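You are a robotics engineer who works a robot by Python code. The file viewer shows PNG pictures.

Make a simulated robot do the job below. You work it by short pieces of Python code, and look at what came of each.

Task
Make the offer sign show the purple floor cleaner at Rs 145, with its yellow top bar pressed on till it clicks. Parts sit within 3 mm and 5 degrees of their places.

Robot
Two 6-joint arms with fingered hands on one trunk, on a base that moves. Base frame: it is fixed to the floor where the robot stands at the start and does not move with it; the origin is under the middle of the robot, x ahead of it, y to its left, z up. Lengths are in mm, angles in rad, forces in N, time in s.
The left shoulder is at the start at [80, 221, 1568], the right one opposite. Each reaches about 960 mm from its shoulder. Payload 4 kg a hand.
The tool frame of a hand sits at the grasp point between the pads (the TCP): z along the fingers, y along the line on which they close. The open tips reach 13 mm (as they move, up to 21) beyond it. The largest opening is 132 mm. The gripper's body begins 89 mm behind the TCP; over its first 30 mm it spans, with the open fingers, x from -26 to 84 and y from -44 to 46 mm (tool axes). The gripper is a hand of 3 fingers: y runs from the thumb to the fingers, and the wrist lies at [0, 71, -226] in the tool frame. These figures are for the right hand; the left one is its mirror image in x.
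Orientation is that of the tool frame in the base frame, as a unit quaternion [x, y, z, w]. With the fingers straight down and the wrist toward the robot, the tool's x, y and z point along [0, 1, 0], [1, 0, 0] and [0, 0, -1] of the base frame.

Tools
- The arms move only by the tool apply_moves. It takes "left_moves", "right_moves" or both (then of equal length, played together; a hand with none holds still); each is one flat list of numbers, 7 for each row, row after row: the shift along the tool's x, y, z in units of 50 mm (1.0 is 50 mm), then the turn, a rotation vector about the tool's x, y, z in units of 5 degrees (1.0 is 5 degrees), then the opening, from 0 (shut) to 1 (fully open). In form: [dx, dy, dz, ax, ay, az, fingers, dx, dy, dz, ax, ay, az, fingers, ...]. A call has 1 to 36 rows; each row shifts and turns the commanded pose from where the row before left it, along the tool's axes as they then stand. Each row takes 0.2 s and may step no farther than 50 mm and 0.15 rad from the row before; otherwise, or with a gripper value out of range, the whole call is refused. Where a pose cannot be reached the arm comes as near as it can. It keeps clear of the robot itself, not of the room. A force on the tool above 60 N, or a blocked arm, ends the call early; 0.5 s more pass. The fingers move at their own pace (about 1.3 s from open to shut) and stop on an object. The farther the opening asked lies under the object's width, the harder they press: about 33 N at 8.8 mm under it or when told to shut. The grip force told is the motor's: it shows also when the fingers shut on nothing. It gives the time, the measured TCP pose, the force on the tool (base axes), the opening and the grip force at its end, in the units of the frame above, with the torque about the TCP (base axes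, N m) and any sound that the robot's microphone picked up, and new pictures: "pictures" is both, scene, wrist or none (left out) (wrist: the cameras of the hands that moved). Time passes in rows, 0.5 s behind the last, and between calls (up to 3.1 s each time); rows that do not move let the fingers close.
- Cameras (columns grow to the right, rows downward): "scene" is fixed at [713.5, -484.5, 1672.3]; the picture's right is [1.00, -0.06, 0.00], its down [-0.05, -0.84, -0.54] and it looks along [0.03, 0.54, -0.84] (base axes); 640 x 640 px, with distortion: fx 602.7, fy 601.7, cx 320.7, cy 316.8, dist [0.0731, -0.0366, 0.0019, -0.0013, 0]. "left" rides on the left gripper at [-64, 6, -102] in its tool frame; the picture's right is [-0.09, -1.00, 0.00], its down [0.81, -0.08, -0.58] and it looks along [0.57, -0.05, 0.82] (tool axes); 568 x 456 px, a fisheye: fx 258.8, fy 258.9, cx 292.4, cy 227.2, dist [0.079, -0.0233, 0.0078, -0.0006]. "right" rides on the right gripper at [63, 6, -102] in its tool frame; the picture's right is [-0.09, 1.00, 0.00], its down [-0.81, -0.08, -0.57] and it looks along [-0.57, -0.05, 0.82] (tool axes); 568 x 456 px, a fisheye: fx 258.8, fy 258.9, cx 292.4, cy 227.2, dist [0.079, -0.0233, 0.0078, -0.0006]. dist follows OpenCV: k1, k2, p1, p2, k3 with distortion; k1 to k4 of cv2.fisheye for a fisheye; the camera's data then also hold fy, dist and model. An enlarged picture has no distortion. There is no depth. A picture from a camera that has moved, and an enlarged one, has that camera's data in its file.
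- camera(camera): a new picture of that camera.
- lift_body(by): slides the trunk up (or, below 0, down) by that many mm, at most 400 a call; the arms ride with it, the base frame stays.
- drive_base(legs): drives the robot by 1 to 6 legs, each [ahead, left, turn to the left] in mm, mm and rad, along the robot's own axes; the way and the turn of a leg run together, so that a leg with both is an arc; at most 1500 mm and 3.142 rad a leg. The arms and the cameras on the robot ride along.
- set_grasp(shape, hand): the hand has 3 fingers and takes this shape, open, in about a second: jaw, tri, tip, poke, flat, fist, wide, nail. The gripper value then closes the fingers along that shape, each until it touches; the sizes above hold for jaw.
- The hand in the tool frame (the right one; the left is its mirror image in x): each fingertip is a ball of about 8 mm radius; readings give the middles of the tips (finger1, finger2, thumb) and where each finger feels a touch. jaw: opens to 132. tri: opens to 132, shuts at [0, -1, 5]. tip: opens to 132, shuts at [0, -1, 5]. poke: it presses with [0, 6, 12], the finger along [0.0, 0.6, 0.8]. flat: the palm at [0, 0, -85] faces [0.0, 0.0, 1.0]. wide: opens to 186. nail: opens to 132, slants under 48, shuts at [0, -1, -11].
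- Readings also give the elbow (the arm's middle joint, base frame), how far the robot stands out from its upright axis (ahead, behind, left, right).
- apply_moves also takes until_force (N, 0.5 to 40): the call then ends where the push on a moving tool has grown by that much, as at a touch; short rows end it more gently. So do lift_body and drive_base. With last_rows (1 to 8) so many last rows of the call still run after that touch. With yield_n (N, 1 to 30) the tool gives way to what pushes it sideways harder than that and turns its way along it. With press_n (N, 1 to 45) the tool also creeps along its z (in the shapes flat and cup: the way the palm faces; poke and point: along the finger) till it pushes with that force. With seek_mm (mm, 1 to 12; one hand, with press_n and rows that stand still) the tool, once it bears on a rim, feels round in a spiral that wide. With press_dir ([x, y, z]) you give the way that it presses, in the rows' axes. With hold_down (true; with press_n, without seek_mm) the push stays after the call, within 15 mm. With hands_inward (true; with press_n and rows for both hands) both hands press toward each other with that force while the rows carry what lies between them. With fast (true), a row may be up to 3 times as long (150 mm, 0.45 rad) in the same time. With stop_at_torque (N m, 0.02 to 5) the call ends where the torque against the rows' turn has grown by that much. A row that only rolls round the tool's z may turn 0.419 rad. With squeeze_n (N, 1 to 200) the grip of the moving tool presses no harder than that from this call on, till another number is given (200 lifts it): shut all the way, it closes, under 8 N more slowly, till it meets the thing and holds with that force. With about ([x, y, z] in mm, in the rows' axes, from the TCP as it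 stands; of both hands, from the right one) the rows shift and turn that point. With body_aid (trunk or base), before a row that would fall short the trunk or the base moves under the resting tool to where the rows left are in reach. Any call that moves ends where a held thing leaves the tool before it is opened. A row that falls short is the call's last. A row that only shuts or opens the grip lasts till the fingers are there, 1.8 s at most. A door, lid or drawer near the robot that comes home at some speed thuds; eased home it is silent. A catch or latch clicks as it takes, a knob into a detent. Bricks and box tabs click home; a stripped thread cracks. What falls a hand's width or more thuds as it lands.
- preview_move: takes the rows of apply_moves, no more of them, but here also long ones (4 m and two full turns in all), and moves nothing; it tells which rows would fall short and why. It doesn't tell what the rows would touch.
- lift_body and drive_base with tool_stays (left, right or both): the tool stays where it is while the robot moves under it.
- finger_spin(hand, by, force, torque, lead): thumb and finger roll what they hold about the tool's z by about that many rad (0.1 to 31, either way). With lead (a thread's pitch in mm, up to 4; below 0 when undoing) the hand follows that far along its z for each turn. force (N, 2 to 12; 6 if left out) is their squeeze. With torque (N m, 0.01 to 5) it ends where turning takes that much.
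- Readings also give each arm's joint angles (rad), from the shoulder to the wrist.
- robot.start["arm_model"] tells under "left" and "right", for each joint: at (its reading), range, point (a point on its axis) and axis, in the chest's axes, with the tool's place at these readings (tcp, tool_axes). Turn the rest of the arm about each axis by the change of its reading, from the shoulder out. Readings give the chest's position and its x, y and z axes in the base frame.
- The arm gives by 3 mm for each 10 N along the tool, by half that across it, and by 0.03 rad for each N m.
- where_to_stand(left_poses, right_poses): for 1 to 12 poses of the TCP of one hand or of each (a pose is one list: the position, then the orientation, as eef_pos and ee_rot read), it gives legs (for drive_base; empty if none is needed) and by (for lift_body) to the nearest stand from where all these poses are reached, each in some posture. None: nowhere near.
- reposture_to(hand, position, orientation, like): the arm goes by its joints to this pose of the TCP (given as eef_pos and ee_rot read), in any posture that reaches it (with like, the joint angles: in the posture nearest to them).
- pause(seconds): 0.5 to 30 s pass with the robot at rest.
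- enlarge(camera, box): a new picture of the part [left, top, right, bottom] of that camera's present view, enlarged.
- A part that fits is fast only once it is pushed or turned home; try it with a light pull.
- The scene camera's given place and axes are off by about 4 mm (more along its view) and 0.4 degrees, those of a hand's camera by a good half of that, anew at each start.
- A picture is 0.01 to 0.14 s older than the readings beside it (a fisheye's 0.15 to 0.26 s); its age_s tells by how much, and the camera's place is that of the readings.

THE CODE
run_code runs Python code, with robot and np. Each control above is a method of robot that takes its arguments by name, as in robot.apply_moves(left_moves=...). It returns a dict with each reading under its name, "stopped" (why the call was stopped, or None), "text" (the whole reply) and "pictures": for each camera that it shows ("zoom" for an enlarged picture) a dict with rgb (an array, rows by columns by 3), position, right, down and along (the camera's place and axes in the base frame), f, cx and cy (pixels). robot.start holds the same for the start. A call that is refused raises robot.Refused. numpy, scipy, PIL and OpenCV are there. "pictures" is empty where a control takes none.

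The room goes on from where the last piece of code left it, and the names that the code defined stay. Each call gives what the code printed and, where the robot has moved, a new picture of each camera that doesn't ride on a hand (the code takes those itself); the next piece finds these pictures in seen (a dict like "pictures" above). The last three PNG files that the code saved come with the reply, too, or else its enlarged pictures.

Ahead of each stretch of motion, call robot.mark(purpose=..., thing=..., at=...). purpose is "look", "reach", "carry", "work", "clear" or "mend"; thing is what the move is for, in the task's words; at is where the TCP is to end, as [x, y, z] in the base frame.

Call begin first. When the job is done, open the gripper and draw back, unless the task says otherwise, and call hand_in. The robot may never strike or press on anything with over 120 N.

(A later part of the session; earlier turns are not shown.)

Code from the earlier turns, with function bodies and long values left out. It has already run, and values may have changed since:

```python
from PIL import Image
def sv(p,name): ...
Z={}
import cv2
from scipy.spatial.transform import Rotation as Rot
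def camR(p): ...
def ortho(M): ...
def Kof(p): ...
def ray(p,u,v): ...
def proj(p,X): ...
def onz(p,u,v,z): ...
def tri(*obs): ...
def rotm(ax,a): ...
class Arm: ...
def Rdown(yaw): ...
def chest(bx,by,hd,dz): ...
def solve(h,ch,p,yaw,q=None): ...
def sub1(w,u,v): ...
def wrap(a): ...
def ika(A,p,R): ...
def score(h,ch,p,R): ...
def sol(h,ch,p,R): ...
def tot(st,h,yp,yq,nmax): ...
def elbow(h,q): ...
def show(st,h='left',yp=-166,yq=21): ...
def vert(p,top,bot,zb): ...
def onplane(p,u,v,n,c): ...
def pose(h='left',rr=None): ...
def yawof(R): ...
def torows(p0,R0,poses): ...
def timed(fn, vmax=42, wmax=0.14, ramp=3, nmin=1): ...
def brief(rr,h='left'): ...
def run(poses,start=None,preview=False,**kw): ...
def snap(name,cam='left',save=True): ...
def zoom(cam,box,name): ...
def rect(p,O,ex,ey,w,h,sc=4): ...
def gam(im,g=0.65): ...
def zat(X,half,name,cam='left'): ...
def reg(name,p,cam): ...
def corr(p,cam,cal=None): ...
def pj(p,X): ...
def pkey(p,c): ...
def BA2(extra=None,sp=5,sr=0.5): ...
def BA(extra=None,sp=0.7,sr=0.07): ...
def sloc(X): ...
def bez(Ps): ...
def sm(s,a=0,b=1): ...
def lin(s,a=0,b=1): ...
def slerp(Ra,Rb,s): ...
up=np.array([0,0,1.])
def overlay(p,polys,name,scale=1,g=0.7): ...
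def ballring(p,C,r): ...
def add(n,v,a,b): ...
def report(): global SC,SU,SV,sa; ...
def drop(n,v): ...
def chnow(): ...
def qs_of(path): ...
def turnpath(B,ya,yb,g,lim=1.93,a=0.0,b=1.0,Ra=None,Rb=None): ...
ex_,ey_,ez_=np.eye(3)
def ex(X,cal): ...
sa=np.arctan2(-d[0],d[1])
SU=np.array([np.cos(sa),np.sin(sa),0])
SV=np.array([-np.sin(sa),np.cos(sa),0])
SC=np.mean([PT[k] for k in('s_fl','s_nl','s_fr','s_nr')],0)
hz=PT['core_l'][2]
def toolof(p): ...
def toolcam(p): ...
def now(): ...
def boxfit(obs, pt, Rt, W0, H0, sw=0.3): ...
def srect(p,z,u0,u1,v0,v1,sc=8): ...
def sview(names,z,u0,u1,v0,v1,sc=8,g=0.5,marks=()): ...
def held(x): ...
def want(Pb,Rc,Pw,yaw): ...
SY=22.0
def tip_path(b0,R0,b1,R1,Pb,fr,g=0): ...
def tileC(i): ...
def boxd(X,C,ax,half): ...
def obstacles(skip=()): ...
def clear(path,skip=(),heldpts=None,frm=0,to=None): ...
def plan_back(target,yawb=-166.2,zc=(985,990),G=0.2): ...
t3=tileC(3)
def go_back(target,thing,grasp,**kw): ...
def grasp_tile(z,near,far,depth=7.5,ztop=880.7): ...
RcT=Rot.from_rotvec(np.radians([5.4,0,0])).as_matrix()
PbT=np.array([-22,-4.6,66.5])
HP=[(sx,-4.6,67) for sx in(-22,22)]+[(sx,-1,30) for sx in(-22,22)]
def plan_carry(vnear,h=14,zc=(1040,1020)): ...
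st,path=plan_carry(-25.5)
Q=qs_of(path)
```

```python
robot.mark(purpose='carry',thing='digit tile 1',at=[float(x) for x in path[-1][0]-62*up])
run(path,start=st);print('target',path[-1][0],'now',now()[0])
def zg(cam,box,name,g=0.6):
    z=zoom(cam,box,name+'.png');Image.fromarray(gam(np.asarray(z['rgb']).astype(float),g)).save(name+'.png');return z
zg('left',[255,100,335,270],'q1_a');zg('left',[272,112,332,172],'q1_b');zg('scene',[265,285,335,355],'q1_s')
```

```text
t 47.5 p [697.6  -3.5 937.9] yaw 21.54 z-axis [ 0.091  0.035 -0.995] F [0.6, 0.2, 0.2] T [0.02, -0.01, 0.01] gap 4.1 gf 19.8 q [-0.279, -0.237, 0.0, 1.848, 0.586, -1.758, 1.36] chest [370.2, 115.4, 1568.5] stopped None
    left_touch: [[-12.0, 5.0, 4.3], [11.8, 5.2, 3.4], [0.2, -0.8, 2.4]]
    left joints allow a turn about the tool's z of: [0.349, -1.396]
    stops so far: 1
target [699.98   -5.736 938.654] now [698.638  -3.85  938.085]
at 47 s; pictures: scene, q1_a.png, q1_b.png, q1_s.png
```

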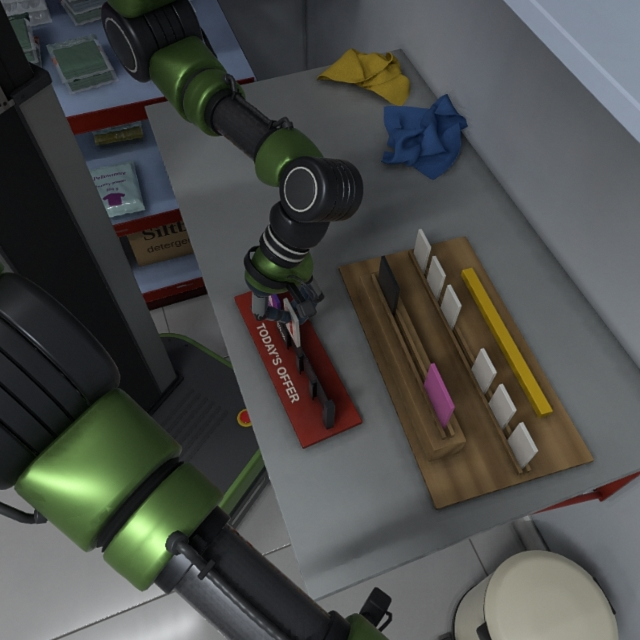

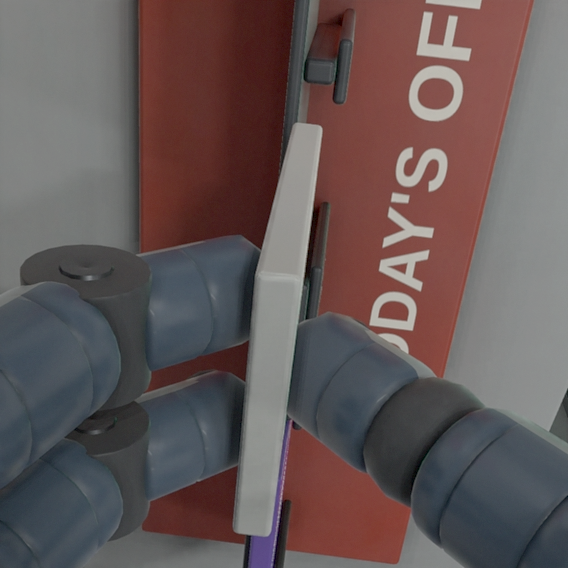

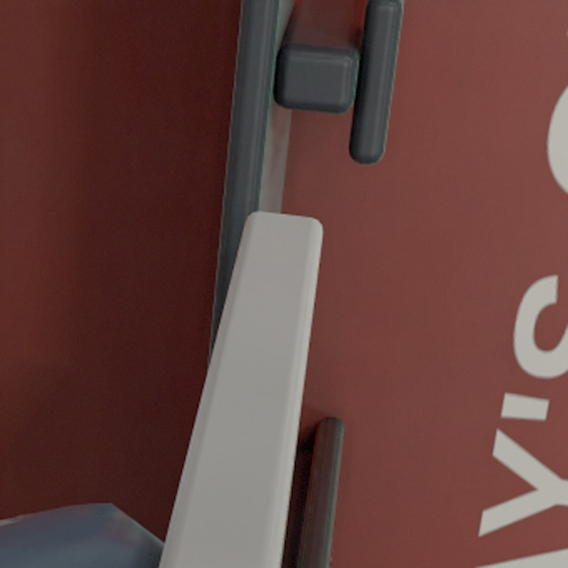

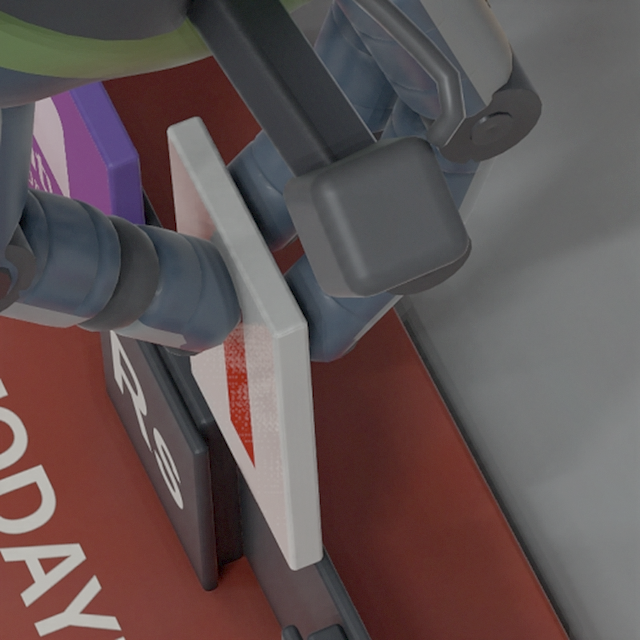

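```python
def C(n): z=Z[n+'.png'];return corr(z,z['cam'])
zg('left',[262,20,342,140],'q1_c');zg('scene',[282,325,322,365],'q1_t')
a_,b_,s_=C('q1_a'),C('q1_b'),C('q1_s')
pt,Rt=toolof(Z['q1_a.png'])
obs=[(a_,(-1,-1,0),302,279),(a_,(-1,1,0),256,276),(a_,(1,-1,0),269,535),(a_,(1,1,0),233,533),(b_,(-1,-1,1),324,219),(b_,(-1,1,1),249,211)]
obsS=[(s_,(-1,-1,0),277,333),(s_,(-1,1,0),306,323),(s_,(1,-1,0),168,125),(s_,(1,1,0),199,116),(s_,(-1,-1,1),292,572),(s_,(-1,1,1),322,560)]
bx=boxfit(obs+obsS,pt,Rt,44,75,2);bx2=boxfit(obs,pt,Rt,44,75)
for x in(bx,bx2):
    Pb,Rc=held(x);print(Pb,sloc(pt+Rt@Pb),'dir',np.degrees(np.arctan2(-(Rt@Rc)[0,0],(Rt@Rc)[1,0])),'down',(Rt@Rc)[:,2]@SU,(Rt@Rc)[:,2]@SV)
Image.fromarray(np.vstack([sview(['q1_c'],hz+1,-12,12,-90,-20,16),sview(['q1_b'],hz+1,-12,12,-45,25,16)])).save('o.png')
```

```text
box [ 0.53  3.   -8.57  4.82  0.06  0.2  43.07  5.66 75.43  0.59  0.35] cost 7.6
box [ 1.7   2.9  -6.9   4.78 -0.29  0.23 43.98  5.78 74.99  0.    0.  ] cost 3.9
[-20.918  -3.412  66.603] [  1.311 -22.278  61.625] dir 21.525494411250747 down 0.014109359156971552 -0.000400828543658315
[-20.657  -3.431  67.716] [  1.4   -22.019  60.515] dir 21.483121445755998 down 0.01480684765086339 -0.00647319722880163
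at 47 s; pictures: q1_c.png, q1_t.png, o.png
```

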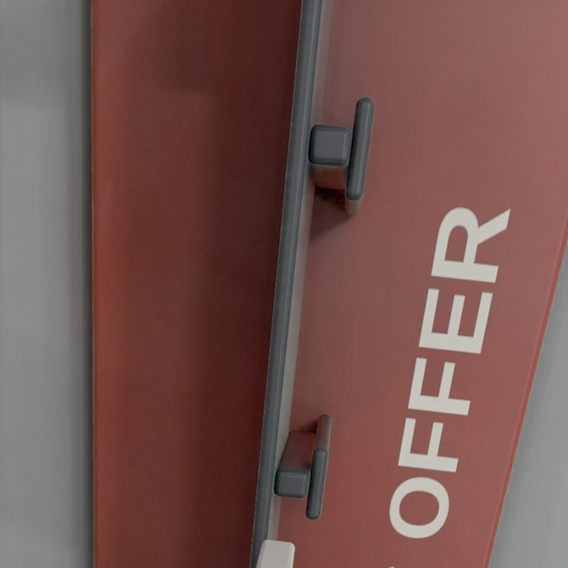

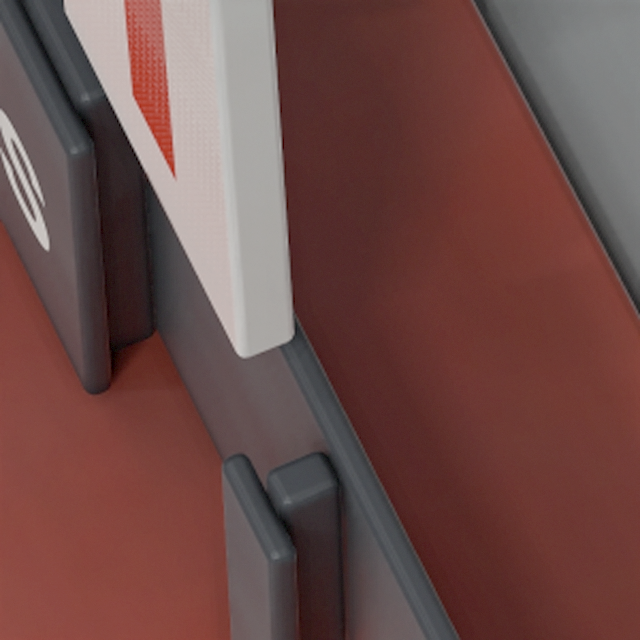

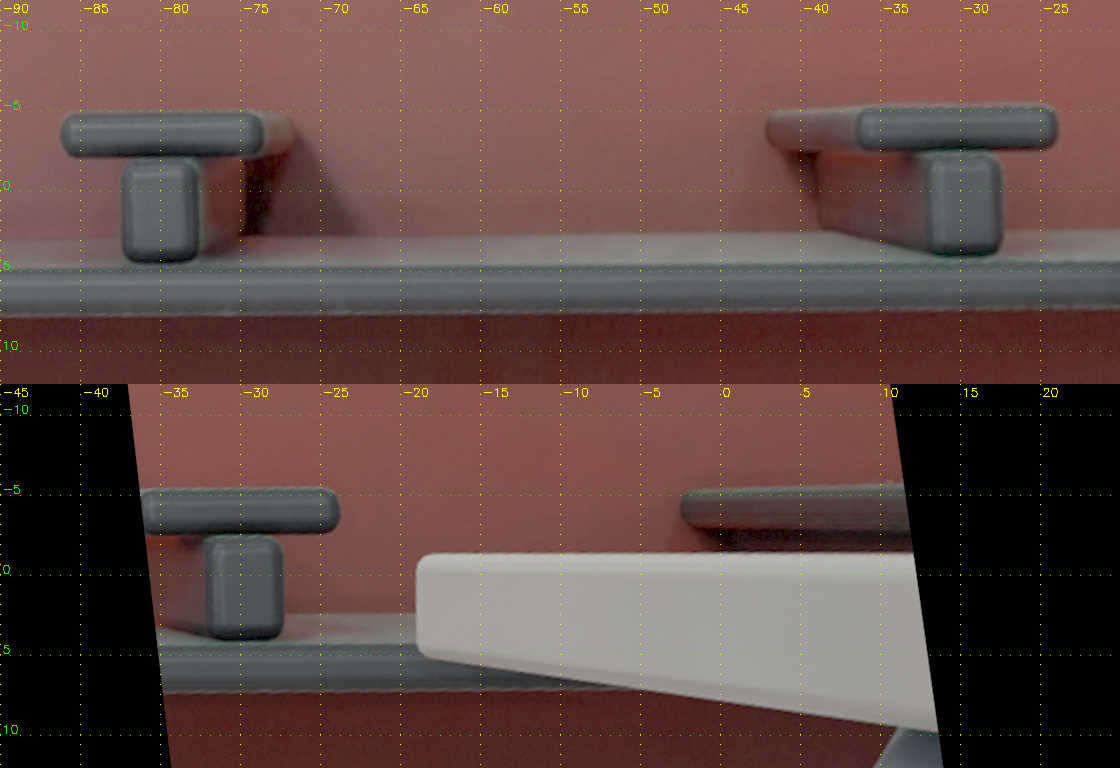

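```python
def gap(lv,sv_,tl,ts,dl,ds):
    A_,ra_=tri((C(lv),*tl),(C(sv_),*ts));B_,rb_=tri((C(lv),*dl),(C(sv_),*ds));print('tile',sloc(A_),ra_,'divider',sloc(B_),rb_,'diff',sloc(A_)-sloc(B_));return A_,B_
gap('q1_b','q1_t',(286,215),(268,349),(314,111),(292,463))
def lineup(bx,bx2,uc,vn,zrel,yaw=22.03):
    Pb,Rc=held(bx);Pb2,Rc2=held(bx2);Pb=(Pb+Pb2)/2;Rc=slerp(Rc,Rc2,0.5)
    p0,R0=now();Pw=SC+uc*SU+vn*SV+zrel*up;p1,R1=want(Pb,Rc,Pw,yaw);b0=p0+R0@Pb;print('shift',sloc(Pw)-sloc(b0))
    run(tip_path(b0,R0,Pw,R1,Pb,[(0.5,0.25),(1,0.7),(1,1)]),start=(p0,R0),until_force=4)
lineup(bx,bx2,0.8,-26.6,48+3.5)
zg('left',[280,115,325,160],'q1_e');zg('scene',[285,335,315,365],'q1_u')
```

```text
tile [  0.892 -22.29   62.745] [0.53, 0.53] divider [  0.384 -27.431  49.233] [0.18, 0.18] diff [ 0.508  5.141 13.512]
shift [-0.556 -4.451 -9.57 ]
t 48.5 p [699.6  -7.4 929.2] yaw 22.1 z-axis [ 0.08   0.037 -0.996] F [0.2, -0.2, 0.5] T [-0.01, -0.02, -0.03] gap 3.5 gf 20.4 q [-0.274, -0.22, 0.0, 1.806, 0.592, -1.74, 1.351] chest [370.2, 115.3, 1568.5] stopped None
    left_touch: [[-12.4, 5.1, 4.0], [12.5, 6.0, 5.0], [-0.8, -0.7, 3.5]]
    left joints allow a turn about the tool's z of: [0.349, -1.396]
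    stops so far: 1
at 49 s; pictures: scene, q1_e.png, q1_u.png
```

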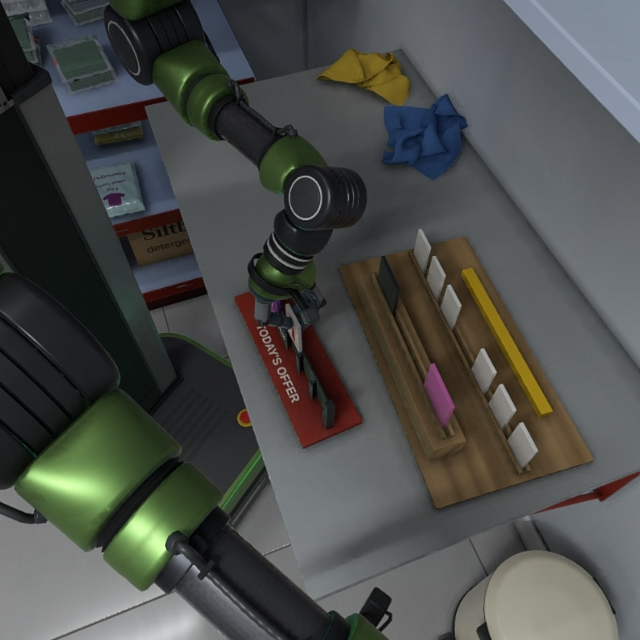

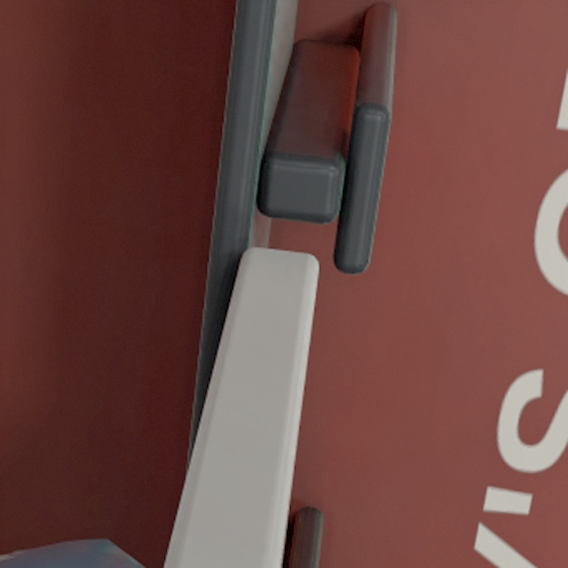

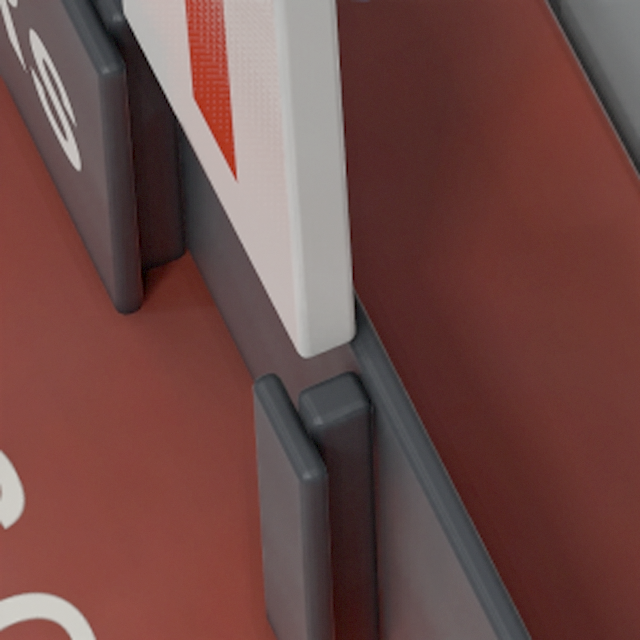

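```python
A_,B_=gap('q1_e','q1_u',(281,250),(329,351),(296,219),(325,383))
e=C('q1_e');print('tile u',sloc(onz(e,241,258,A_[2])),sloc(onz(e,319,264,A_[2])),'slot u',sloc(onz(e,254,215,B_[2])),sloc(onz(e,337,230,B_[2])))
```

```text
tile [  0.836 -27.76   55.761] [0.0, 0.0] divider [ -0.103 -29.222  52.469] [0.19, 0.19] diff [0.939 1.462 3.292]
tile u [  3.76  -26.802  55.761] [ -2.142 -27.105  55.761] slot u [  3.274 -29.223  52.469] [ -3.145 -28.92   52.469]
at 49 s; pictures: none, as the robot has not moved
```

```python
def insert(du,dv,h):
    p0,R0=now();z0_=pose()[0][2];dl=du*SU+dv*SV;D=h+48.5
    ds=[0.3,2,5.5]+list(np.linspace(10,D-4,int(np.ceil((D-14)/5))+1))+[D-1.5,D,D+1.5,D+3,D+4.5]
    run([(p0+dl-up*d,R0,0) for d in ds],start=(p0,R0),until_force=5)
    print('went',now()[0]-p0,pose()[0][2]-z0_)
insert(-0.8,-0.6,3.3)
zg('left',[255,100,335,270],'q1_f');zg('scene',[255,285,335,365],'q1_v')
```

```text
t 52.5 p [699.9  -8.5 876.4] yaw 21.94 z-axis [ 0.082  0.036 -0.996] F [1.5, 1.6, 0.7] T [-0.01, 0.0, 0.04] gap 3.4 gf 19.7 q [-0.276, -0.195, 0.0, 1.63, 0.583, -1.613, 1.269] chest [370.6, 115.2, 1568.5] stopped stopped in row 17 (left hand): the force on the tool changed by as much as was asked; the commanded pose now lies on the row's line, as far along as the tool got
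    left_touch: [[-11.0, 4.8, 3.6], [13.0, 4.9, 4.4], [0.5, -1.0, 4.6]]
    left joints allow a turn about the tool's z of: [0.873, -1.396]
    stops so far: 1
    stopped in row 17 (left hand): the force on the tool changed by as much as was asked; the commanded pose now lies on the row's line, as far along as the tool got
went [  1.184  -0.608 -50.704] -52.80000000000007
at 52 s; pictures: scene, q1_f.png, q1_v.png
```

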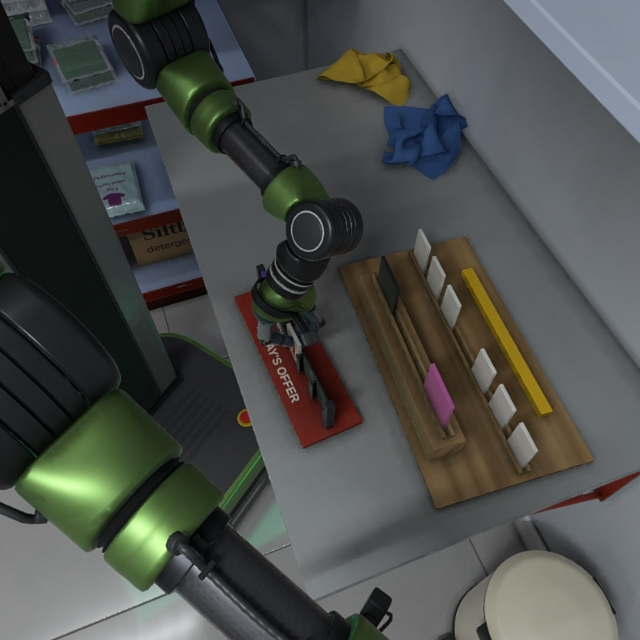

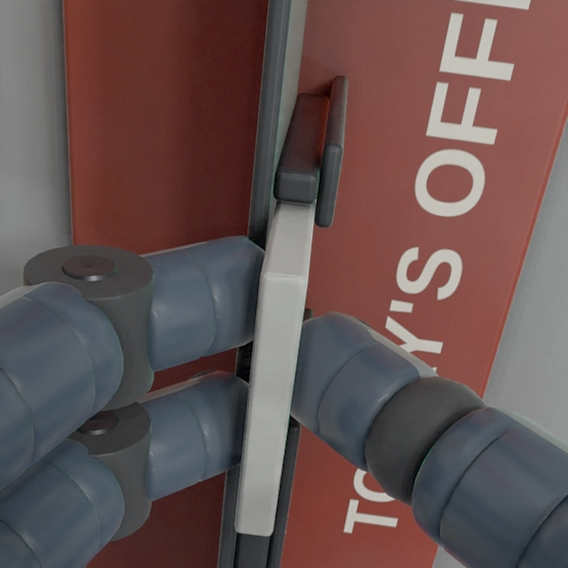

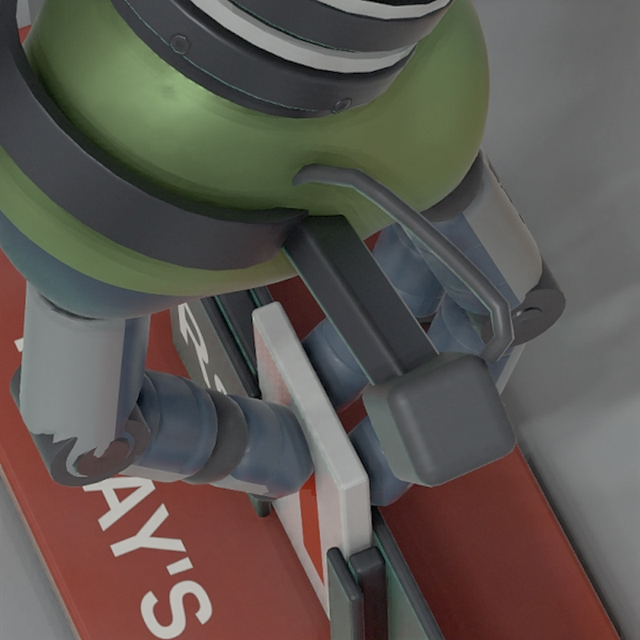

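```python
t1=tileC(1);print(t1)
st,path=plan_back(t1+26*up,zc=(1010,1020));print(len(path));clear(path,frm=3);Q=qs_of(path);print(Q.min(0),Q.max(0));run(path,start=st,preview=True)
```

```text
[945.179 114.922 880.745]
lean 29.4 lim 1.93
30
{'sign': (12, 3), 'black': (34, 22), 't0': (30, 29), 't1': (19, 29), 't2': (31, 29)}
[ -0.273  -0.358   1.6    -0.716  -1.855  -2.296 166.525] [  0.189  -0.075   2.063   0.587  -1.01    1.325 286.788]
every row is in reach
left fingertips at the last pose, as now bent (base frame): [[931.0, 125.0, 900.0], [937.0, 102.0, 899.0], [950.0, 118.0, 901.0]]
at 52 s; pictures: scene
```

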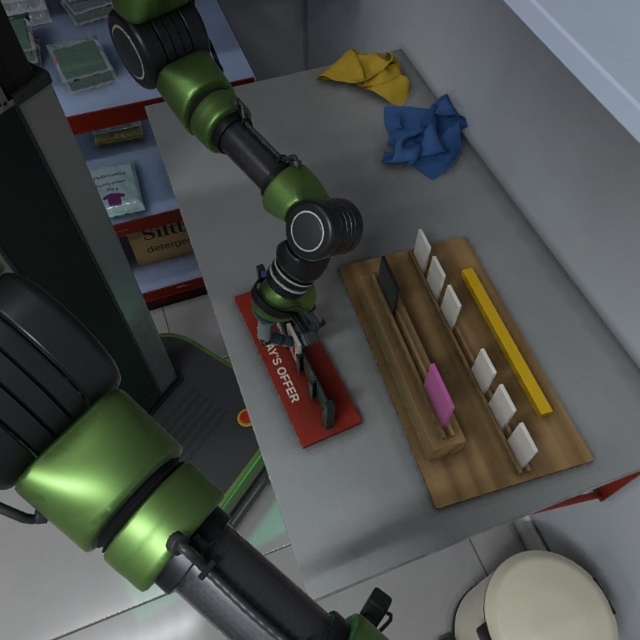

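```python
go_back(t1+26*up,'digit tile 4',t1-7*up,zc=(1010,1020))
zg('left',[220,90,370,290],'p10_a');zg('scene',[240,280,340,380],'s10')
```

```text
lean 29.4 lim 1.93
{'sign': (12, 3), 'black': (34, 22), 't0': (30, 29), 't1': (19, 29), 't2': (31, 29)}
t 54.7 p [702.2  -6.4 907.4] yaw 22.1 z-axis [ 0.082  0.036 -0.996] F [-0.2, -1.1, 0.2] T [0.01, -0.02, 0.0] gap 28.1 gf 0.0 q [-0.272, -0.211, 0.0, 1.733, 0.586, -1.686, 1.314] chest [370.2, 115.3, 1568.5] stopped None
    left joints allow a turn about the tool's z of: [0.524, -1.396]
    stops so far: 1
t 61.2 p [944.5 115.6 903.6] yaw -166.28 z-axis [-0.004 -0.002 -1.   ] F [0.6, 0.4, 0.2] T [0.04, -0.01, -0.03] gap 28.2 gf 0.0 q [0.192, -0.087, 0.0, 1.595, -0.503, -0.993, -2.292] chest [370.7, 115.5, 1568.1] stopped None
    left joints allow a turn about the tool's z of: [0.349, -1.745]
    stops so far: 1
target [945.179 114.922 906.745] now [946.079 115.183 903.89 ]
at 61 s; pictures: scene, p10_a.png, s10.png
```

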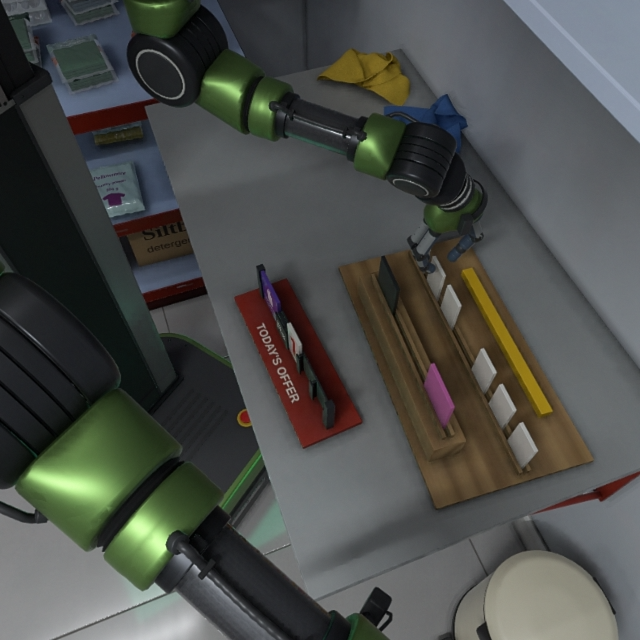

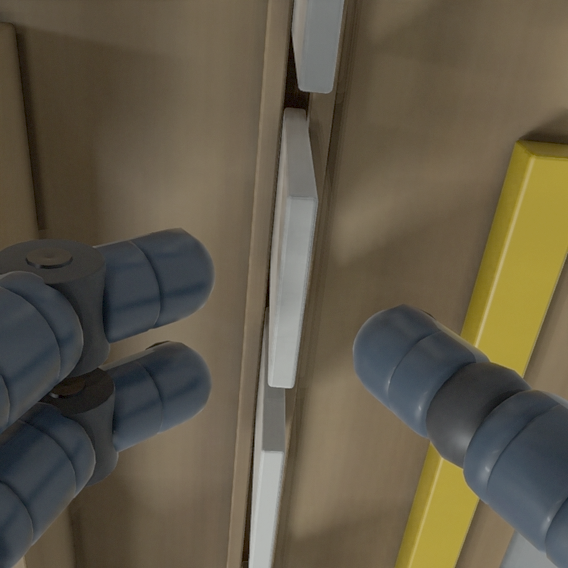

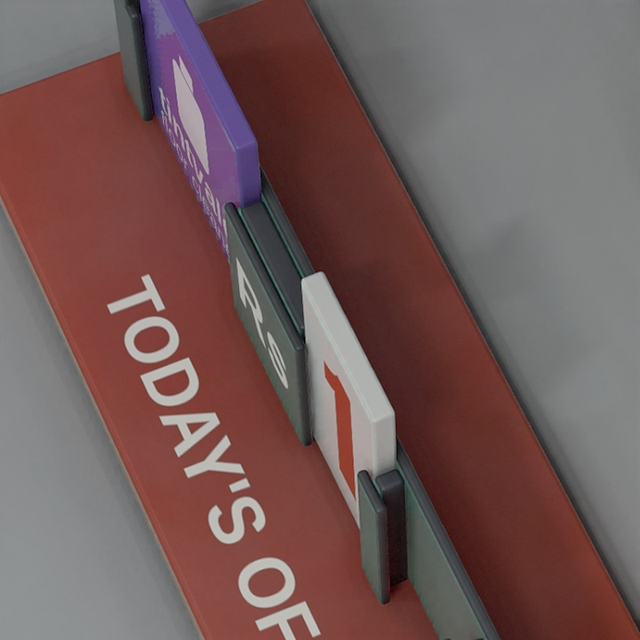

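```python
def grasp_tile(z,near,far,depth=7.5,ztop=880.7):
    tc=toolcam(z);p0,R0=toolof(z);h=(p0[2]+pose()[0][2])/2-ztop
    a=onplane(tc,*near,ez_,h);b=onplane(tc,*far,ez_,h);print('top edge in tool',a,b,np.linalg.norm(a-b))
    c=(a+b)/2;R1=Rdown(-166.2);p1=p0+R0@c+depth*-up-R1@[0,1.4,0]
    path=[(p0+(p1-p0)*np.array([a,a,b]),slerp(R0,R1,a),0.2) for a,b in[(0.7,0.25),(1,0.65),(1,0.92),(1,1)]]+[(p1,R1,0.0)]
    run(path,start=(p0,R0),squeeze_n=20);print('target',p1)
grasp_tile(Z['p10_a.png'],(302,197),(281,387))
zg('left',[220,90,370,290],'p11_a')
RcT=Rot.from_rotvec(np.radians([5.0,0,0])).as_matrix();PbT=np.array([-21.5,-3.7,67])
st,path=plan_carry(-77.0-2.0,h=12,zc=(1075,1060))
print(len(path));clear(path,skip=('t1','t3','sign'),heldpts=HP,frm=2);Q=qs_of(path);print(Q.min(0),Q.max(0));run(path,start=st,preview=True)
for p,Rm,g in path[-7:]: print([sloc(p+Rm@h).round() for h in HP[:2]])
```

```text
top edge in tool [-21.934  -1.506  23.045] [21.457 -1.78  23.045] 43.39206389820633
t 64.9 p [946.5 116.6 873.7] yaw -166.28 z-axis [-0.005 -0.003 -1.   ] F [-1.3, -1.3, 0.3] T [0.0, 0.04, -0.03] gap 4.5 gf 20.2 q [0.199, -0.065, 0.0, 1.48, -0.531, -0.911, -2.244] chest [370.5, 115.5, 1568.1] stopped None
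    left_touch: [[-11.7, 2.7, 5.2], [11.4, 1.7, 4.7], [0.9, -4.0, 3.6]]
    left joints allow a turn about the tool's z of: [0.349, -5.585]
    stops so far: 1
target [948.873 116.181 873.339]
lean 36.5 lim 1.93
30
{'black': (29, 13), 't0': (18, 2), 't2': (14, 5)}
[ -0.312  -0.343   1.49   -0.716  -1.859  -2.29  141.951] [  0.193  -0.051   2.155   0.603  -0.939   1.408 313.4  ]
every row is in reach
left fingertips at the last pose, as now bent (base frame): [[731.0, -63.0, 935.0], [721.0, -41.0, 934.0], [710.0, -58.0, 935.0]]
[array([ 38., -92., 131.]), array([ 64., -59., 118.])]
[array([ 28., -92., 120.]), array([ 49., -56., 107.])]
[array([ 20., -91., 108.]), array([ 36., -52.,  96.])]
[array([ 13., -89.,  95.]), array([ 24., -48.,  85.])]
[array([  7., -86.,  81.]), array([ 13., -43.,  75.])]
[array([  2., -82.,  67.]), array([  4., -38.,  65.])]
[array([  0., -80.,  60.]), array([ -0., -36.,  60.])]
at 65 s; pictures: scene, p11_a.png
```

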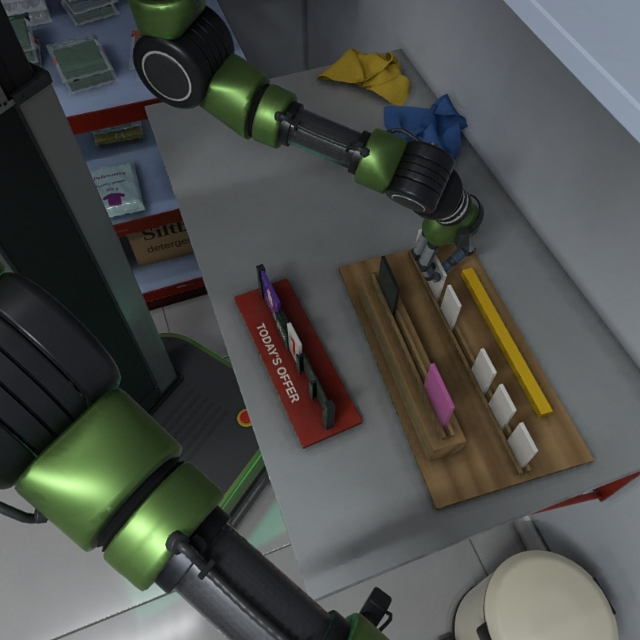

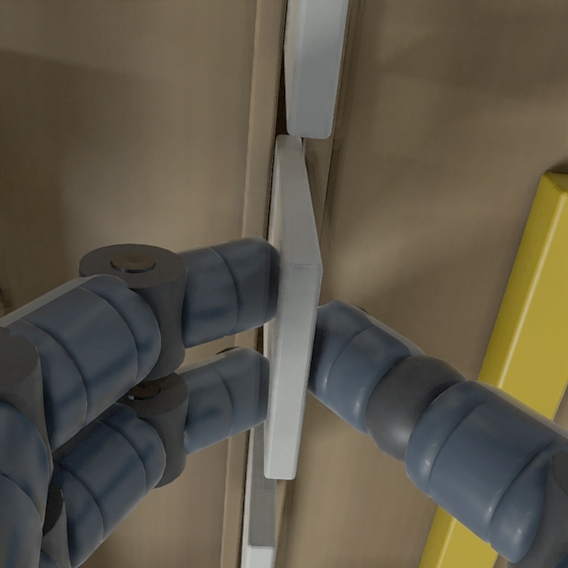

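```python
robot.mark(purpose='carry',thing='digit tile 4',at=[float(x) for x in path[-1][0]-60*up])
run(path,start=st);print('target',path[-1][0],'now',now()[0])
zg('left',[262,20,342,140],'q2_c');zg('left',[255,100,335,270],'q2_a');zg('left',[272,112,332,172],'q2_b');zg('scene',[277,312,347,392],'q2_s')
```

```text
t 71.5 p [719.  -54.8 938.5] yaw 22.08 z-axis [ 0.088  0.023 -0.996] F [0.4, -0.1, 0.0] T [0.0, -0.02, 0.0] gap 4.7 gf 19.8 q [-0.316, -0.101, 0.0, 1.724, 0.602, -1.737, 1.398] chest [370.2, 115.3, 1568.1] stopped None
    left_touch: [[-12.3, 3.4, 3.8], [11.3, 2.8, 3.8], [0.6, -4.4, 2.8]]
    left joints allow a turn about the tool's z of: [0.349, -1.396]
    stops so far: 1
target [719.784 -55.978 937.084] now [718.622 -55.273 939.559]
at 72 s; pictures: scene, q2_a.png, q2_b.png, q2_s.png
```

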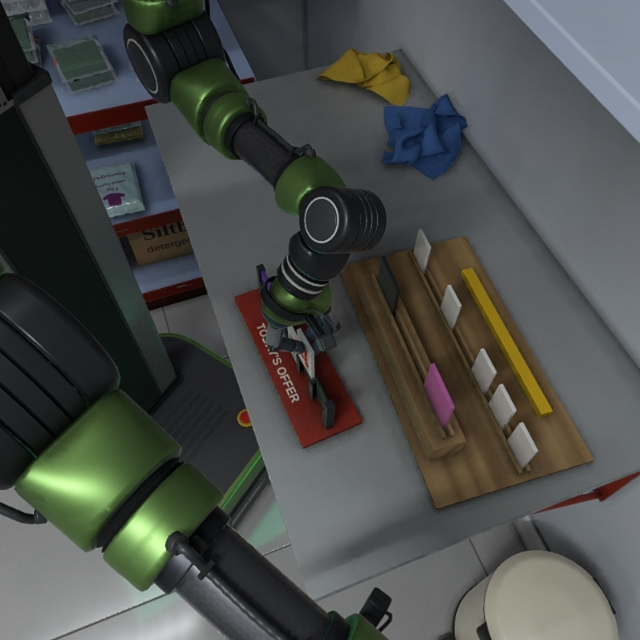

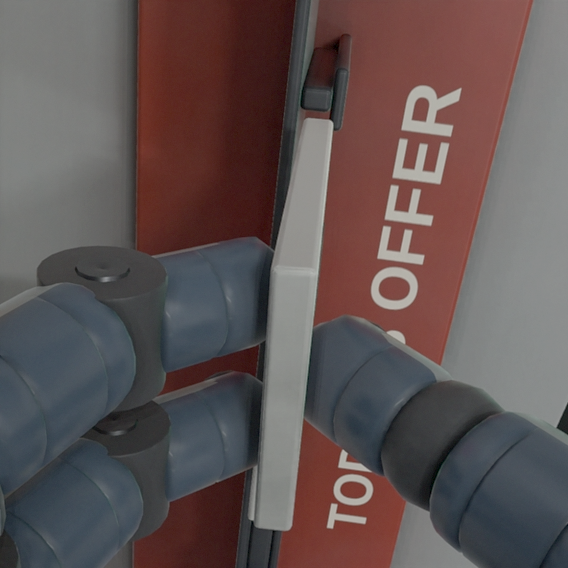

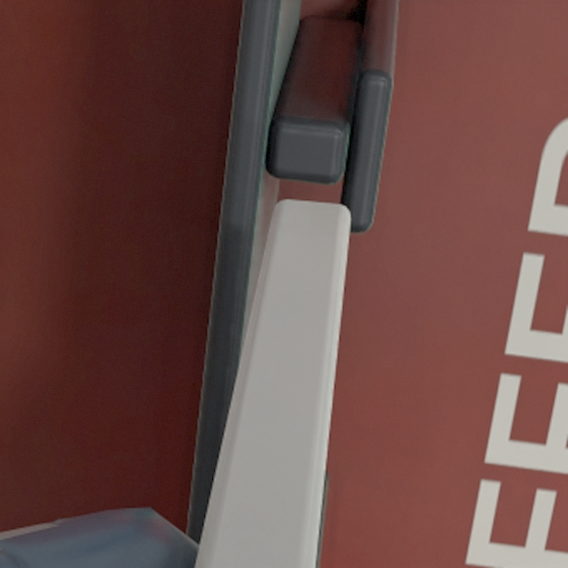

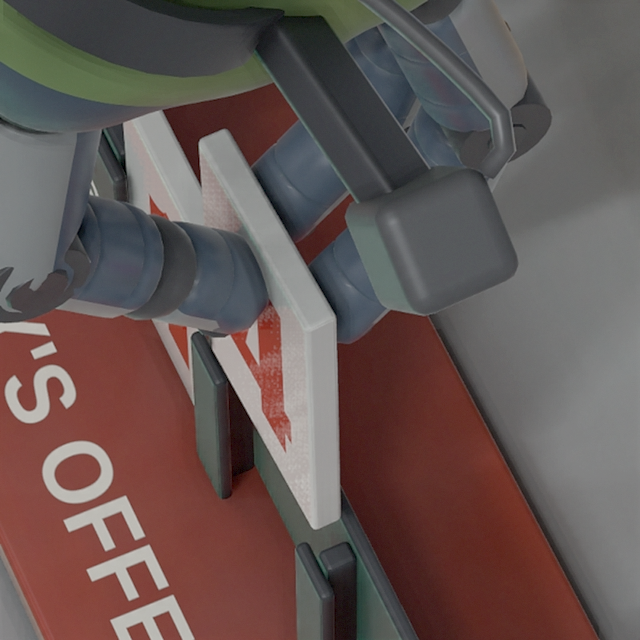

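```python
a_,b_,s_=C('q2_a'),C('q2_b'),C('q2_s')
pt,Rt=toolof(Z['q2_a.png'])
obs=[(a_,(-1,-1,0),318,272),(a_,(-1,1,0),272,269),(a_,(1,-1,0),291,531),(a_,(1,1,0),255,528),(b_,(-1,-1,1),351,206),(b_,(-1,1,1),276,199)]
obsS=[(s_,(-1,-1,0),306,326),(s_,(-1,1,0),336,316),(s_,(1,-1,0),198,139),(s_,(1,1,0),227,128),(s_,(-1,-1,1),313,531),(s_,(-1,1,1),342,519)]
def fits():
    global bx,bx2
    bx=boxfit(obs+obsS,pt,Rt,44,75,2);bx2=boxfit(obs,pt,Rt,44,75)
    for x in(bx,bx2):
        Pb,Rc=held(x);print(Pb,sloc(pt+Rt@Pb),'dir',np.degrees(np.arctan2(-(Rt@Rc)[0,0],(Rt@Rc)[1,0])),'down',(Rt@Rc)[:,2]@SU,(Rt@Rc)[:,2]@SV)
fits()
A_,B_=gap('q2_b','q2_s',(313,202),(327,525),(303,180),(333,547))
Image.fromarray(np.vstack([sview(['q2_c'],B_[2],-12,12,-145,-75,16),sview(['q2_b'],B_[2],-12,12,-95,-25,16)])).save('o.png')
```

```text
box [-0.55  0.39 -8.41  4.85  0.13 -1.65 42.93  5.7  75.73 -0.16  0.14] cost 2.4
box [ 0.75  0.23 -6.51  4.83 -0.27 -1.63 43.98  5.79 74.99  0.    0.  ] cost 0.9
[-21.92   -5.399  67.128] [ -1.144 -79.206  62.626] dir 23.695771681507217 down 0.007230460811440072 -0.011546120497060941
[-21.681  -5.445  68.133] [ -1.1   -78.98   61.618] dir 23.65684643919751 down 0.007758528855824643 -0.01858772494220557
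tile [ -1.187 -79.174  62.717] [0.14, 0.14] divider [  0.173 -78.186  50.892] [0.03, 0.03] diff [-1.36  -0.988 11.825]
at 72 s; pictures: o.png
```

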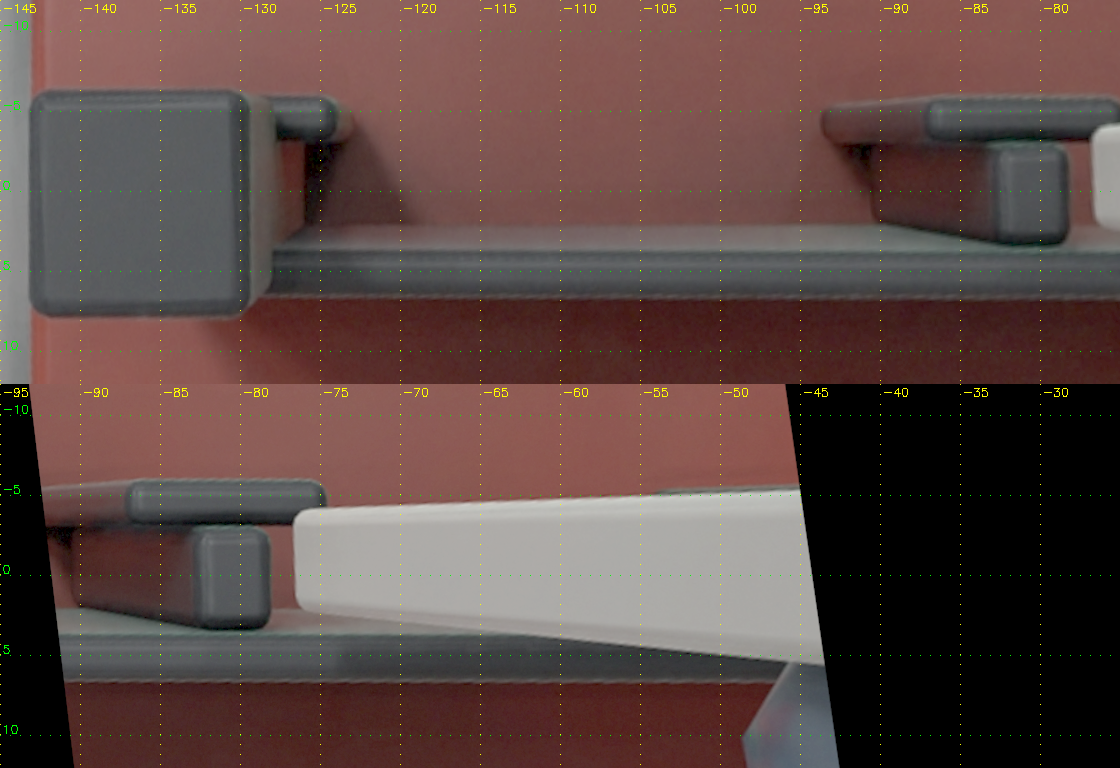

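```python
lineup(bx,bx2,0.25,-77.4,53.7,yaw=21.55)
zg('left',[262,20,342,140],'q2_g');zg('left',[255,100,335,270],'q2_f');zg('left',[280,115,325,160],'q2_e');zg('scene',[297,360,327,390],'q2_u')
```

```text
shift [ 1.372  1.693 -8.422]
t 72.6 p [720.9 -53.5 929.4] yaw 20.12 z-axis [ 0.074  0.033 -0.997] F [-0.3, -0.5, -0.6] T [0.01, 0.01, 0.0] gap 4.0 gf 20.3 q [-0.304, -0.084, 0.0, 1.682, 0.599, -1.756, 1.358] chest [370.3, 115.1, 1568.1] stopped None
    left_touch: [[-12.0, 2.5, 3.3], [11.5, 1.8, 4.4], [-0.3, -3.9, 3.4]]
    left joints allow a turn about the tool's z of: [0.349, -1.571]
    stops so far: 1
at 73 s; pictures: scene, q2_f.png, q2_e.png, q2_u.png
```

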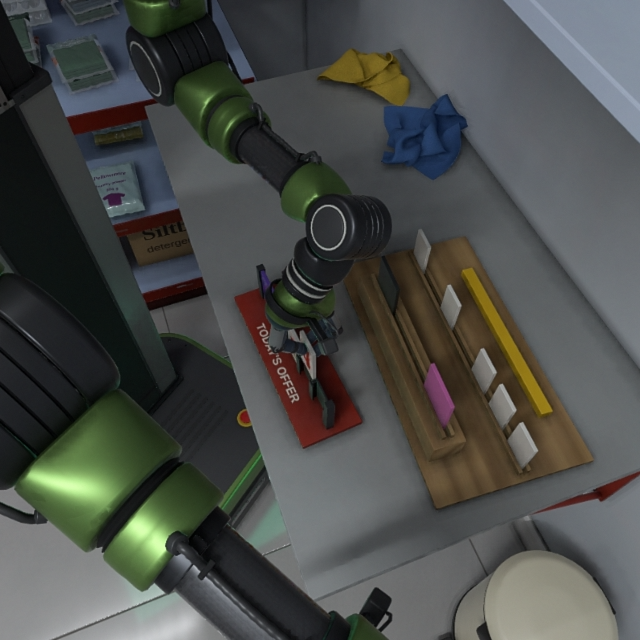

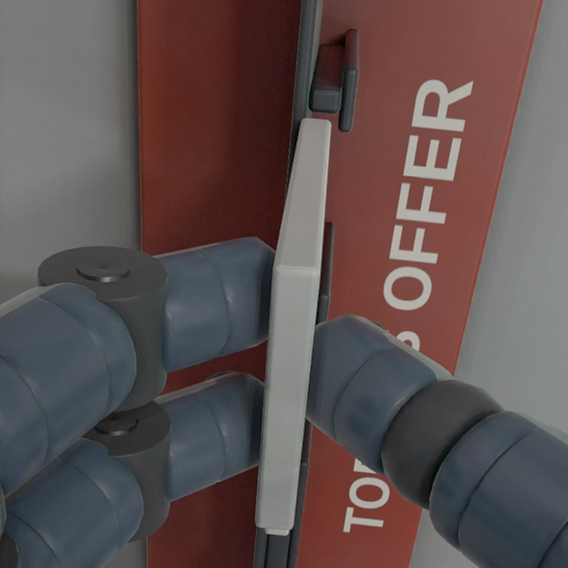

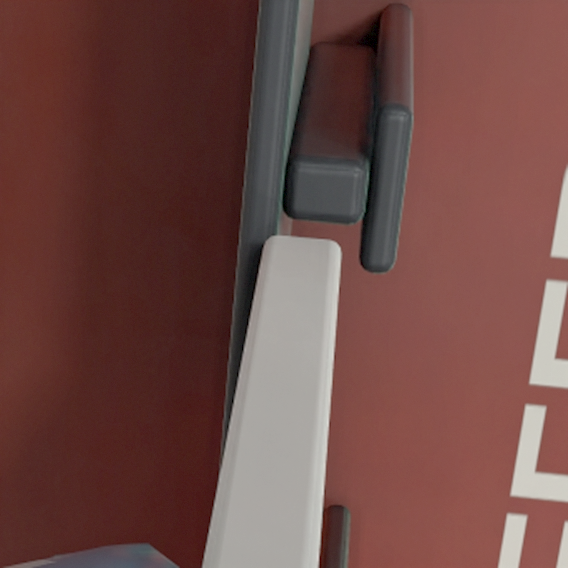

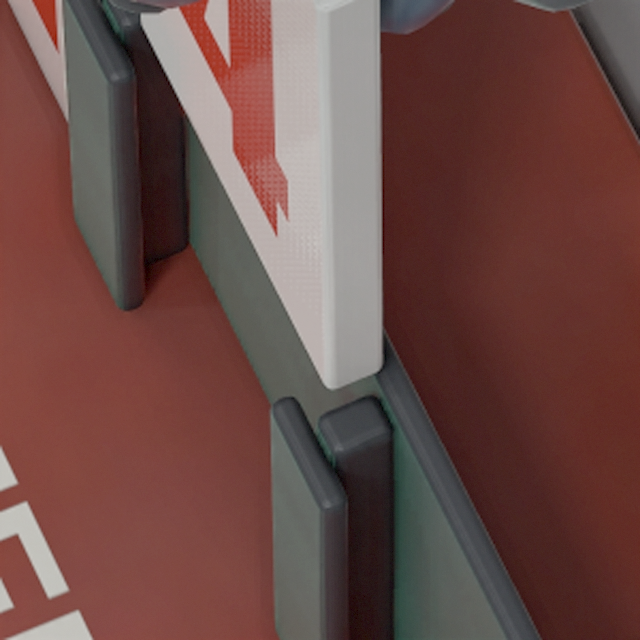

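```python
A_,B_=gap('q2_e','q2_u',(304,238),(356,382),(322,220),(346,406))
e=C('q2_e');print('tile u',sloc(onz(e,263,246,A_[2])),sloc(onz(e,341,251,A_[2])),'slot u',sloc(onz(e,280,215,B_[2])),sloc(onz(e,363,230,B_[2])))
f_=C('q2_f');zt_=A_[2]+74.5
print('top',sloc(onz(f_,297,268,zt_)),sloc(onz(f_,274,529,zt_)))
def edge_line(p,z,u0,u1,v0,v1,sign):
    im=srect(p,z,u0,u1,v0,v1,10).astype(float);ch=im[...,0]-im[...,2];ch=cv2.GaussianBlur(ch,(0,0),1.5);g=sign*np.gradient(ch,axis=1);j=g.argmax(1)
    uu=u1-j/10;vv=v0+np.arange(len(j))/10;k=np.polyfit(vv,uu,1);ok=np.abs(uu-np.polyval(k,vv))<0.4;k=np.polyfit(vv[ok],uu[ok],1)
    return 'slope deg',round(-np.degrees(k[0]),2),'yaw',round(np.degrees(sa-k[0]),2),'u mid',round(np.polyval(k,vv.mean()),2),round(ok.mean(),2)
print(edge_line(C('q2_g'),B_[2],5,9,-124,-80,-1))
```

```text
tile [  1.881 -78.891  55.131] [0.81, 0.81] divider [  0.603 -79.621  52.463] [0.91, 0.91] diff [1.278 0.73  2.668]
tile u [  5.557 -78.566  55.131] [ -0.405 -78.741  55.131] slot u [  4.548 -80.304  52.463] [ -1.921 -79.778  52.463]
top [  1.927 -80.078 129.631] [  1.781 -37.494 129.631]
('slope deg', np.float64(-0.39), 'yaw', np.float64(21.08), 'u mid', np.float64(7.38), np.float64(1.0))
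at 73 s; pictures: none, as the robot has not moved
```

```python
def insert(du,dv,h,dyaw=0):
    p0,R0=now();z0_=pose()[0][2];dl=du*SU+dv*SV;D=h+48.5;R1=Rot.from_euler('z',dyaw,degrees=True).as_matrix()@R0
    ds=[0.1,1.5,5]+list(np.linspace(9.5,D-4,int(np.ceil((D-13.5)/5))+1))+[D-1.5,D,D+1.5,D+3,D+4.5]
    run([(p0+dl-up*d,R1,0) for d in ds],start=(p0,R0),until_force=5)
    print('went',now()[0]-p0,pose()[0][2]-z0_)
insert(-1.1,0,2.7,-0.4)
zg('left',[255,100,335,270],'q2_h');zg('scene',[267,312,347,392],'q2_v')
t5=tileC(5);print(t5)
st,path=plan_back(t5+26*up,zc=(1010,1020));print(len(path));clear(path,frm=3,skip=('t1','t3'));Q=qs_of(path);print(Q.min(0),Q.max(0));run(path+[(t5-7.5*up,Rdown(-166.2),0.2)],start=st,preview=True)
print(qs_of([(t5-7.5*up,Rdown(-166.2),0.2)]))
```

```text
t 76.7 p [721.1 -53.4 877.6] yaw 19.55 z-axis [ 0.075  0.033 -0.997] F [1.3, -0.1, 0.6] T [-0.04, 0.02, 0.01] gap 4.1 gf 20.3 q [-0.307, -0.063, 0.0, 1.504, 0.586, -1.63, 1.265] chest [371.3, 114.4, 1567.2] stopped stopped in row 17 (left hand): the force on the tool changed by as much as was asked; the commanded pose now lies on the row's line, as far along as the tool got
    left_touch: [[-12.7, 3.0, 3.7], [11.1, 1.8, 3.8], [0.1, -4.0, 2.0]]
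    left joints allow a turn about the tool's z of: [0.873, -1.571]
    stops so far: 1
    stopped in row 17 (left hand): the force on the tool changed by as much as was asked; the commanded pose now lies on the row's line, as far along as the tool got
went [ -2.593   1.559 -51.783] -51.799999999999955
[1005.113 -125.583  880.746]
lean 30.8 lim 1.93
30
{'sign': (11, 3), 'pink': (34, 17), 't4': (30, 29), 't5': (19, 29), 't6': (31, 29)}
[-0.305 -0.125  0.795 -0.714 -1.865 -1.815 30.344] [ -0.171   0.521   1.833   0.593  -1.043   1.323 223.659]
every row is in reach
left fingertips at the last pose, as now bent (base frame): [[994.0, -116.0, 868.0], [1001.0, -139.0, 867.0], [1014.0, -123.0, 869.0]]
[[-0.171  0.61   0.529 -0.78  -0.913 -1.671  9.045]]
at 77 s; pictures: scene, q2_h.png, q2_v.png
```

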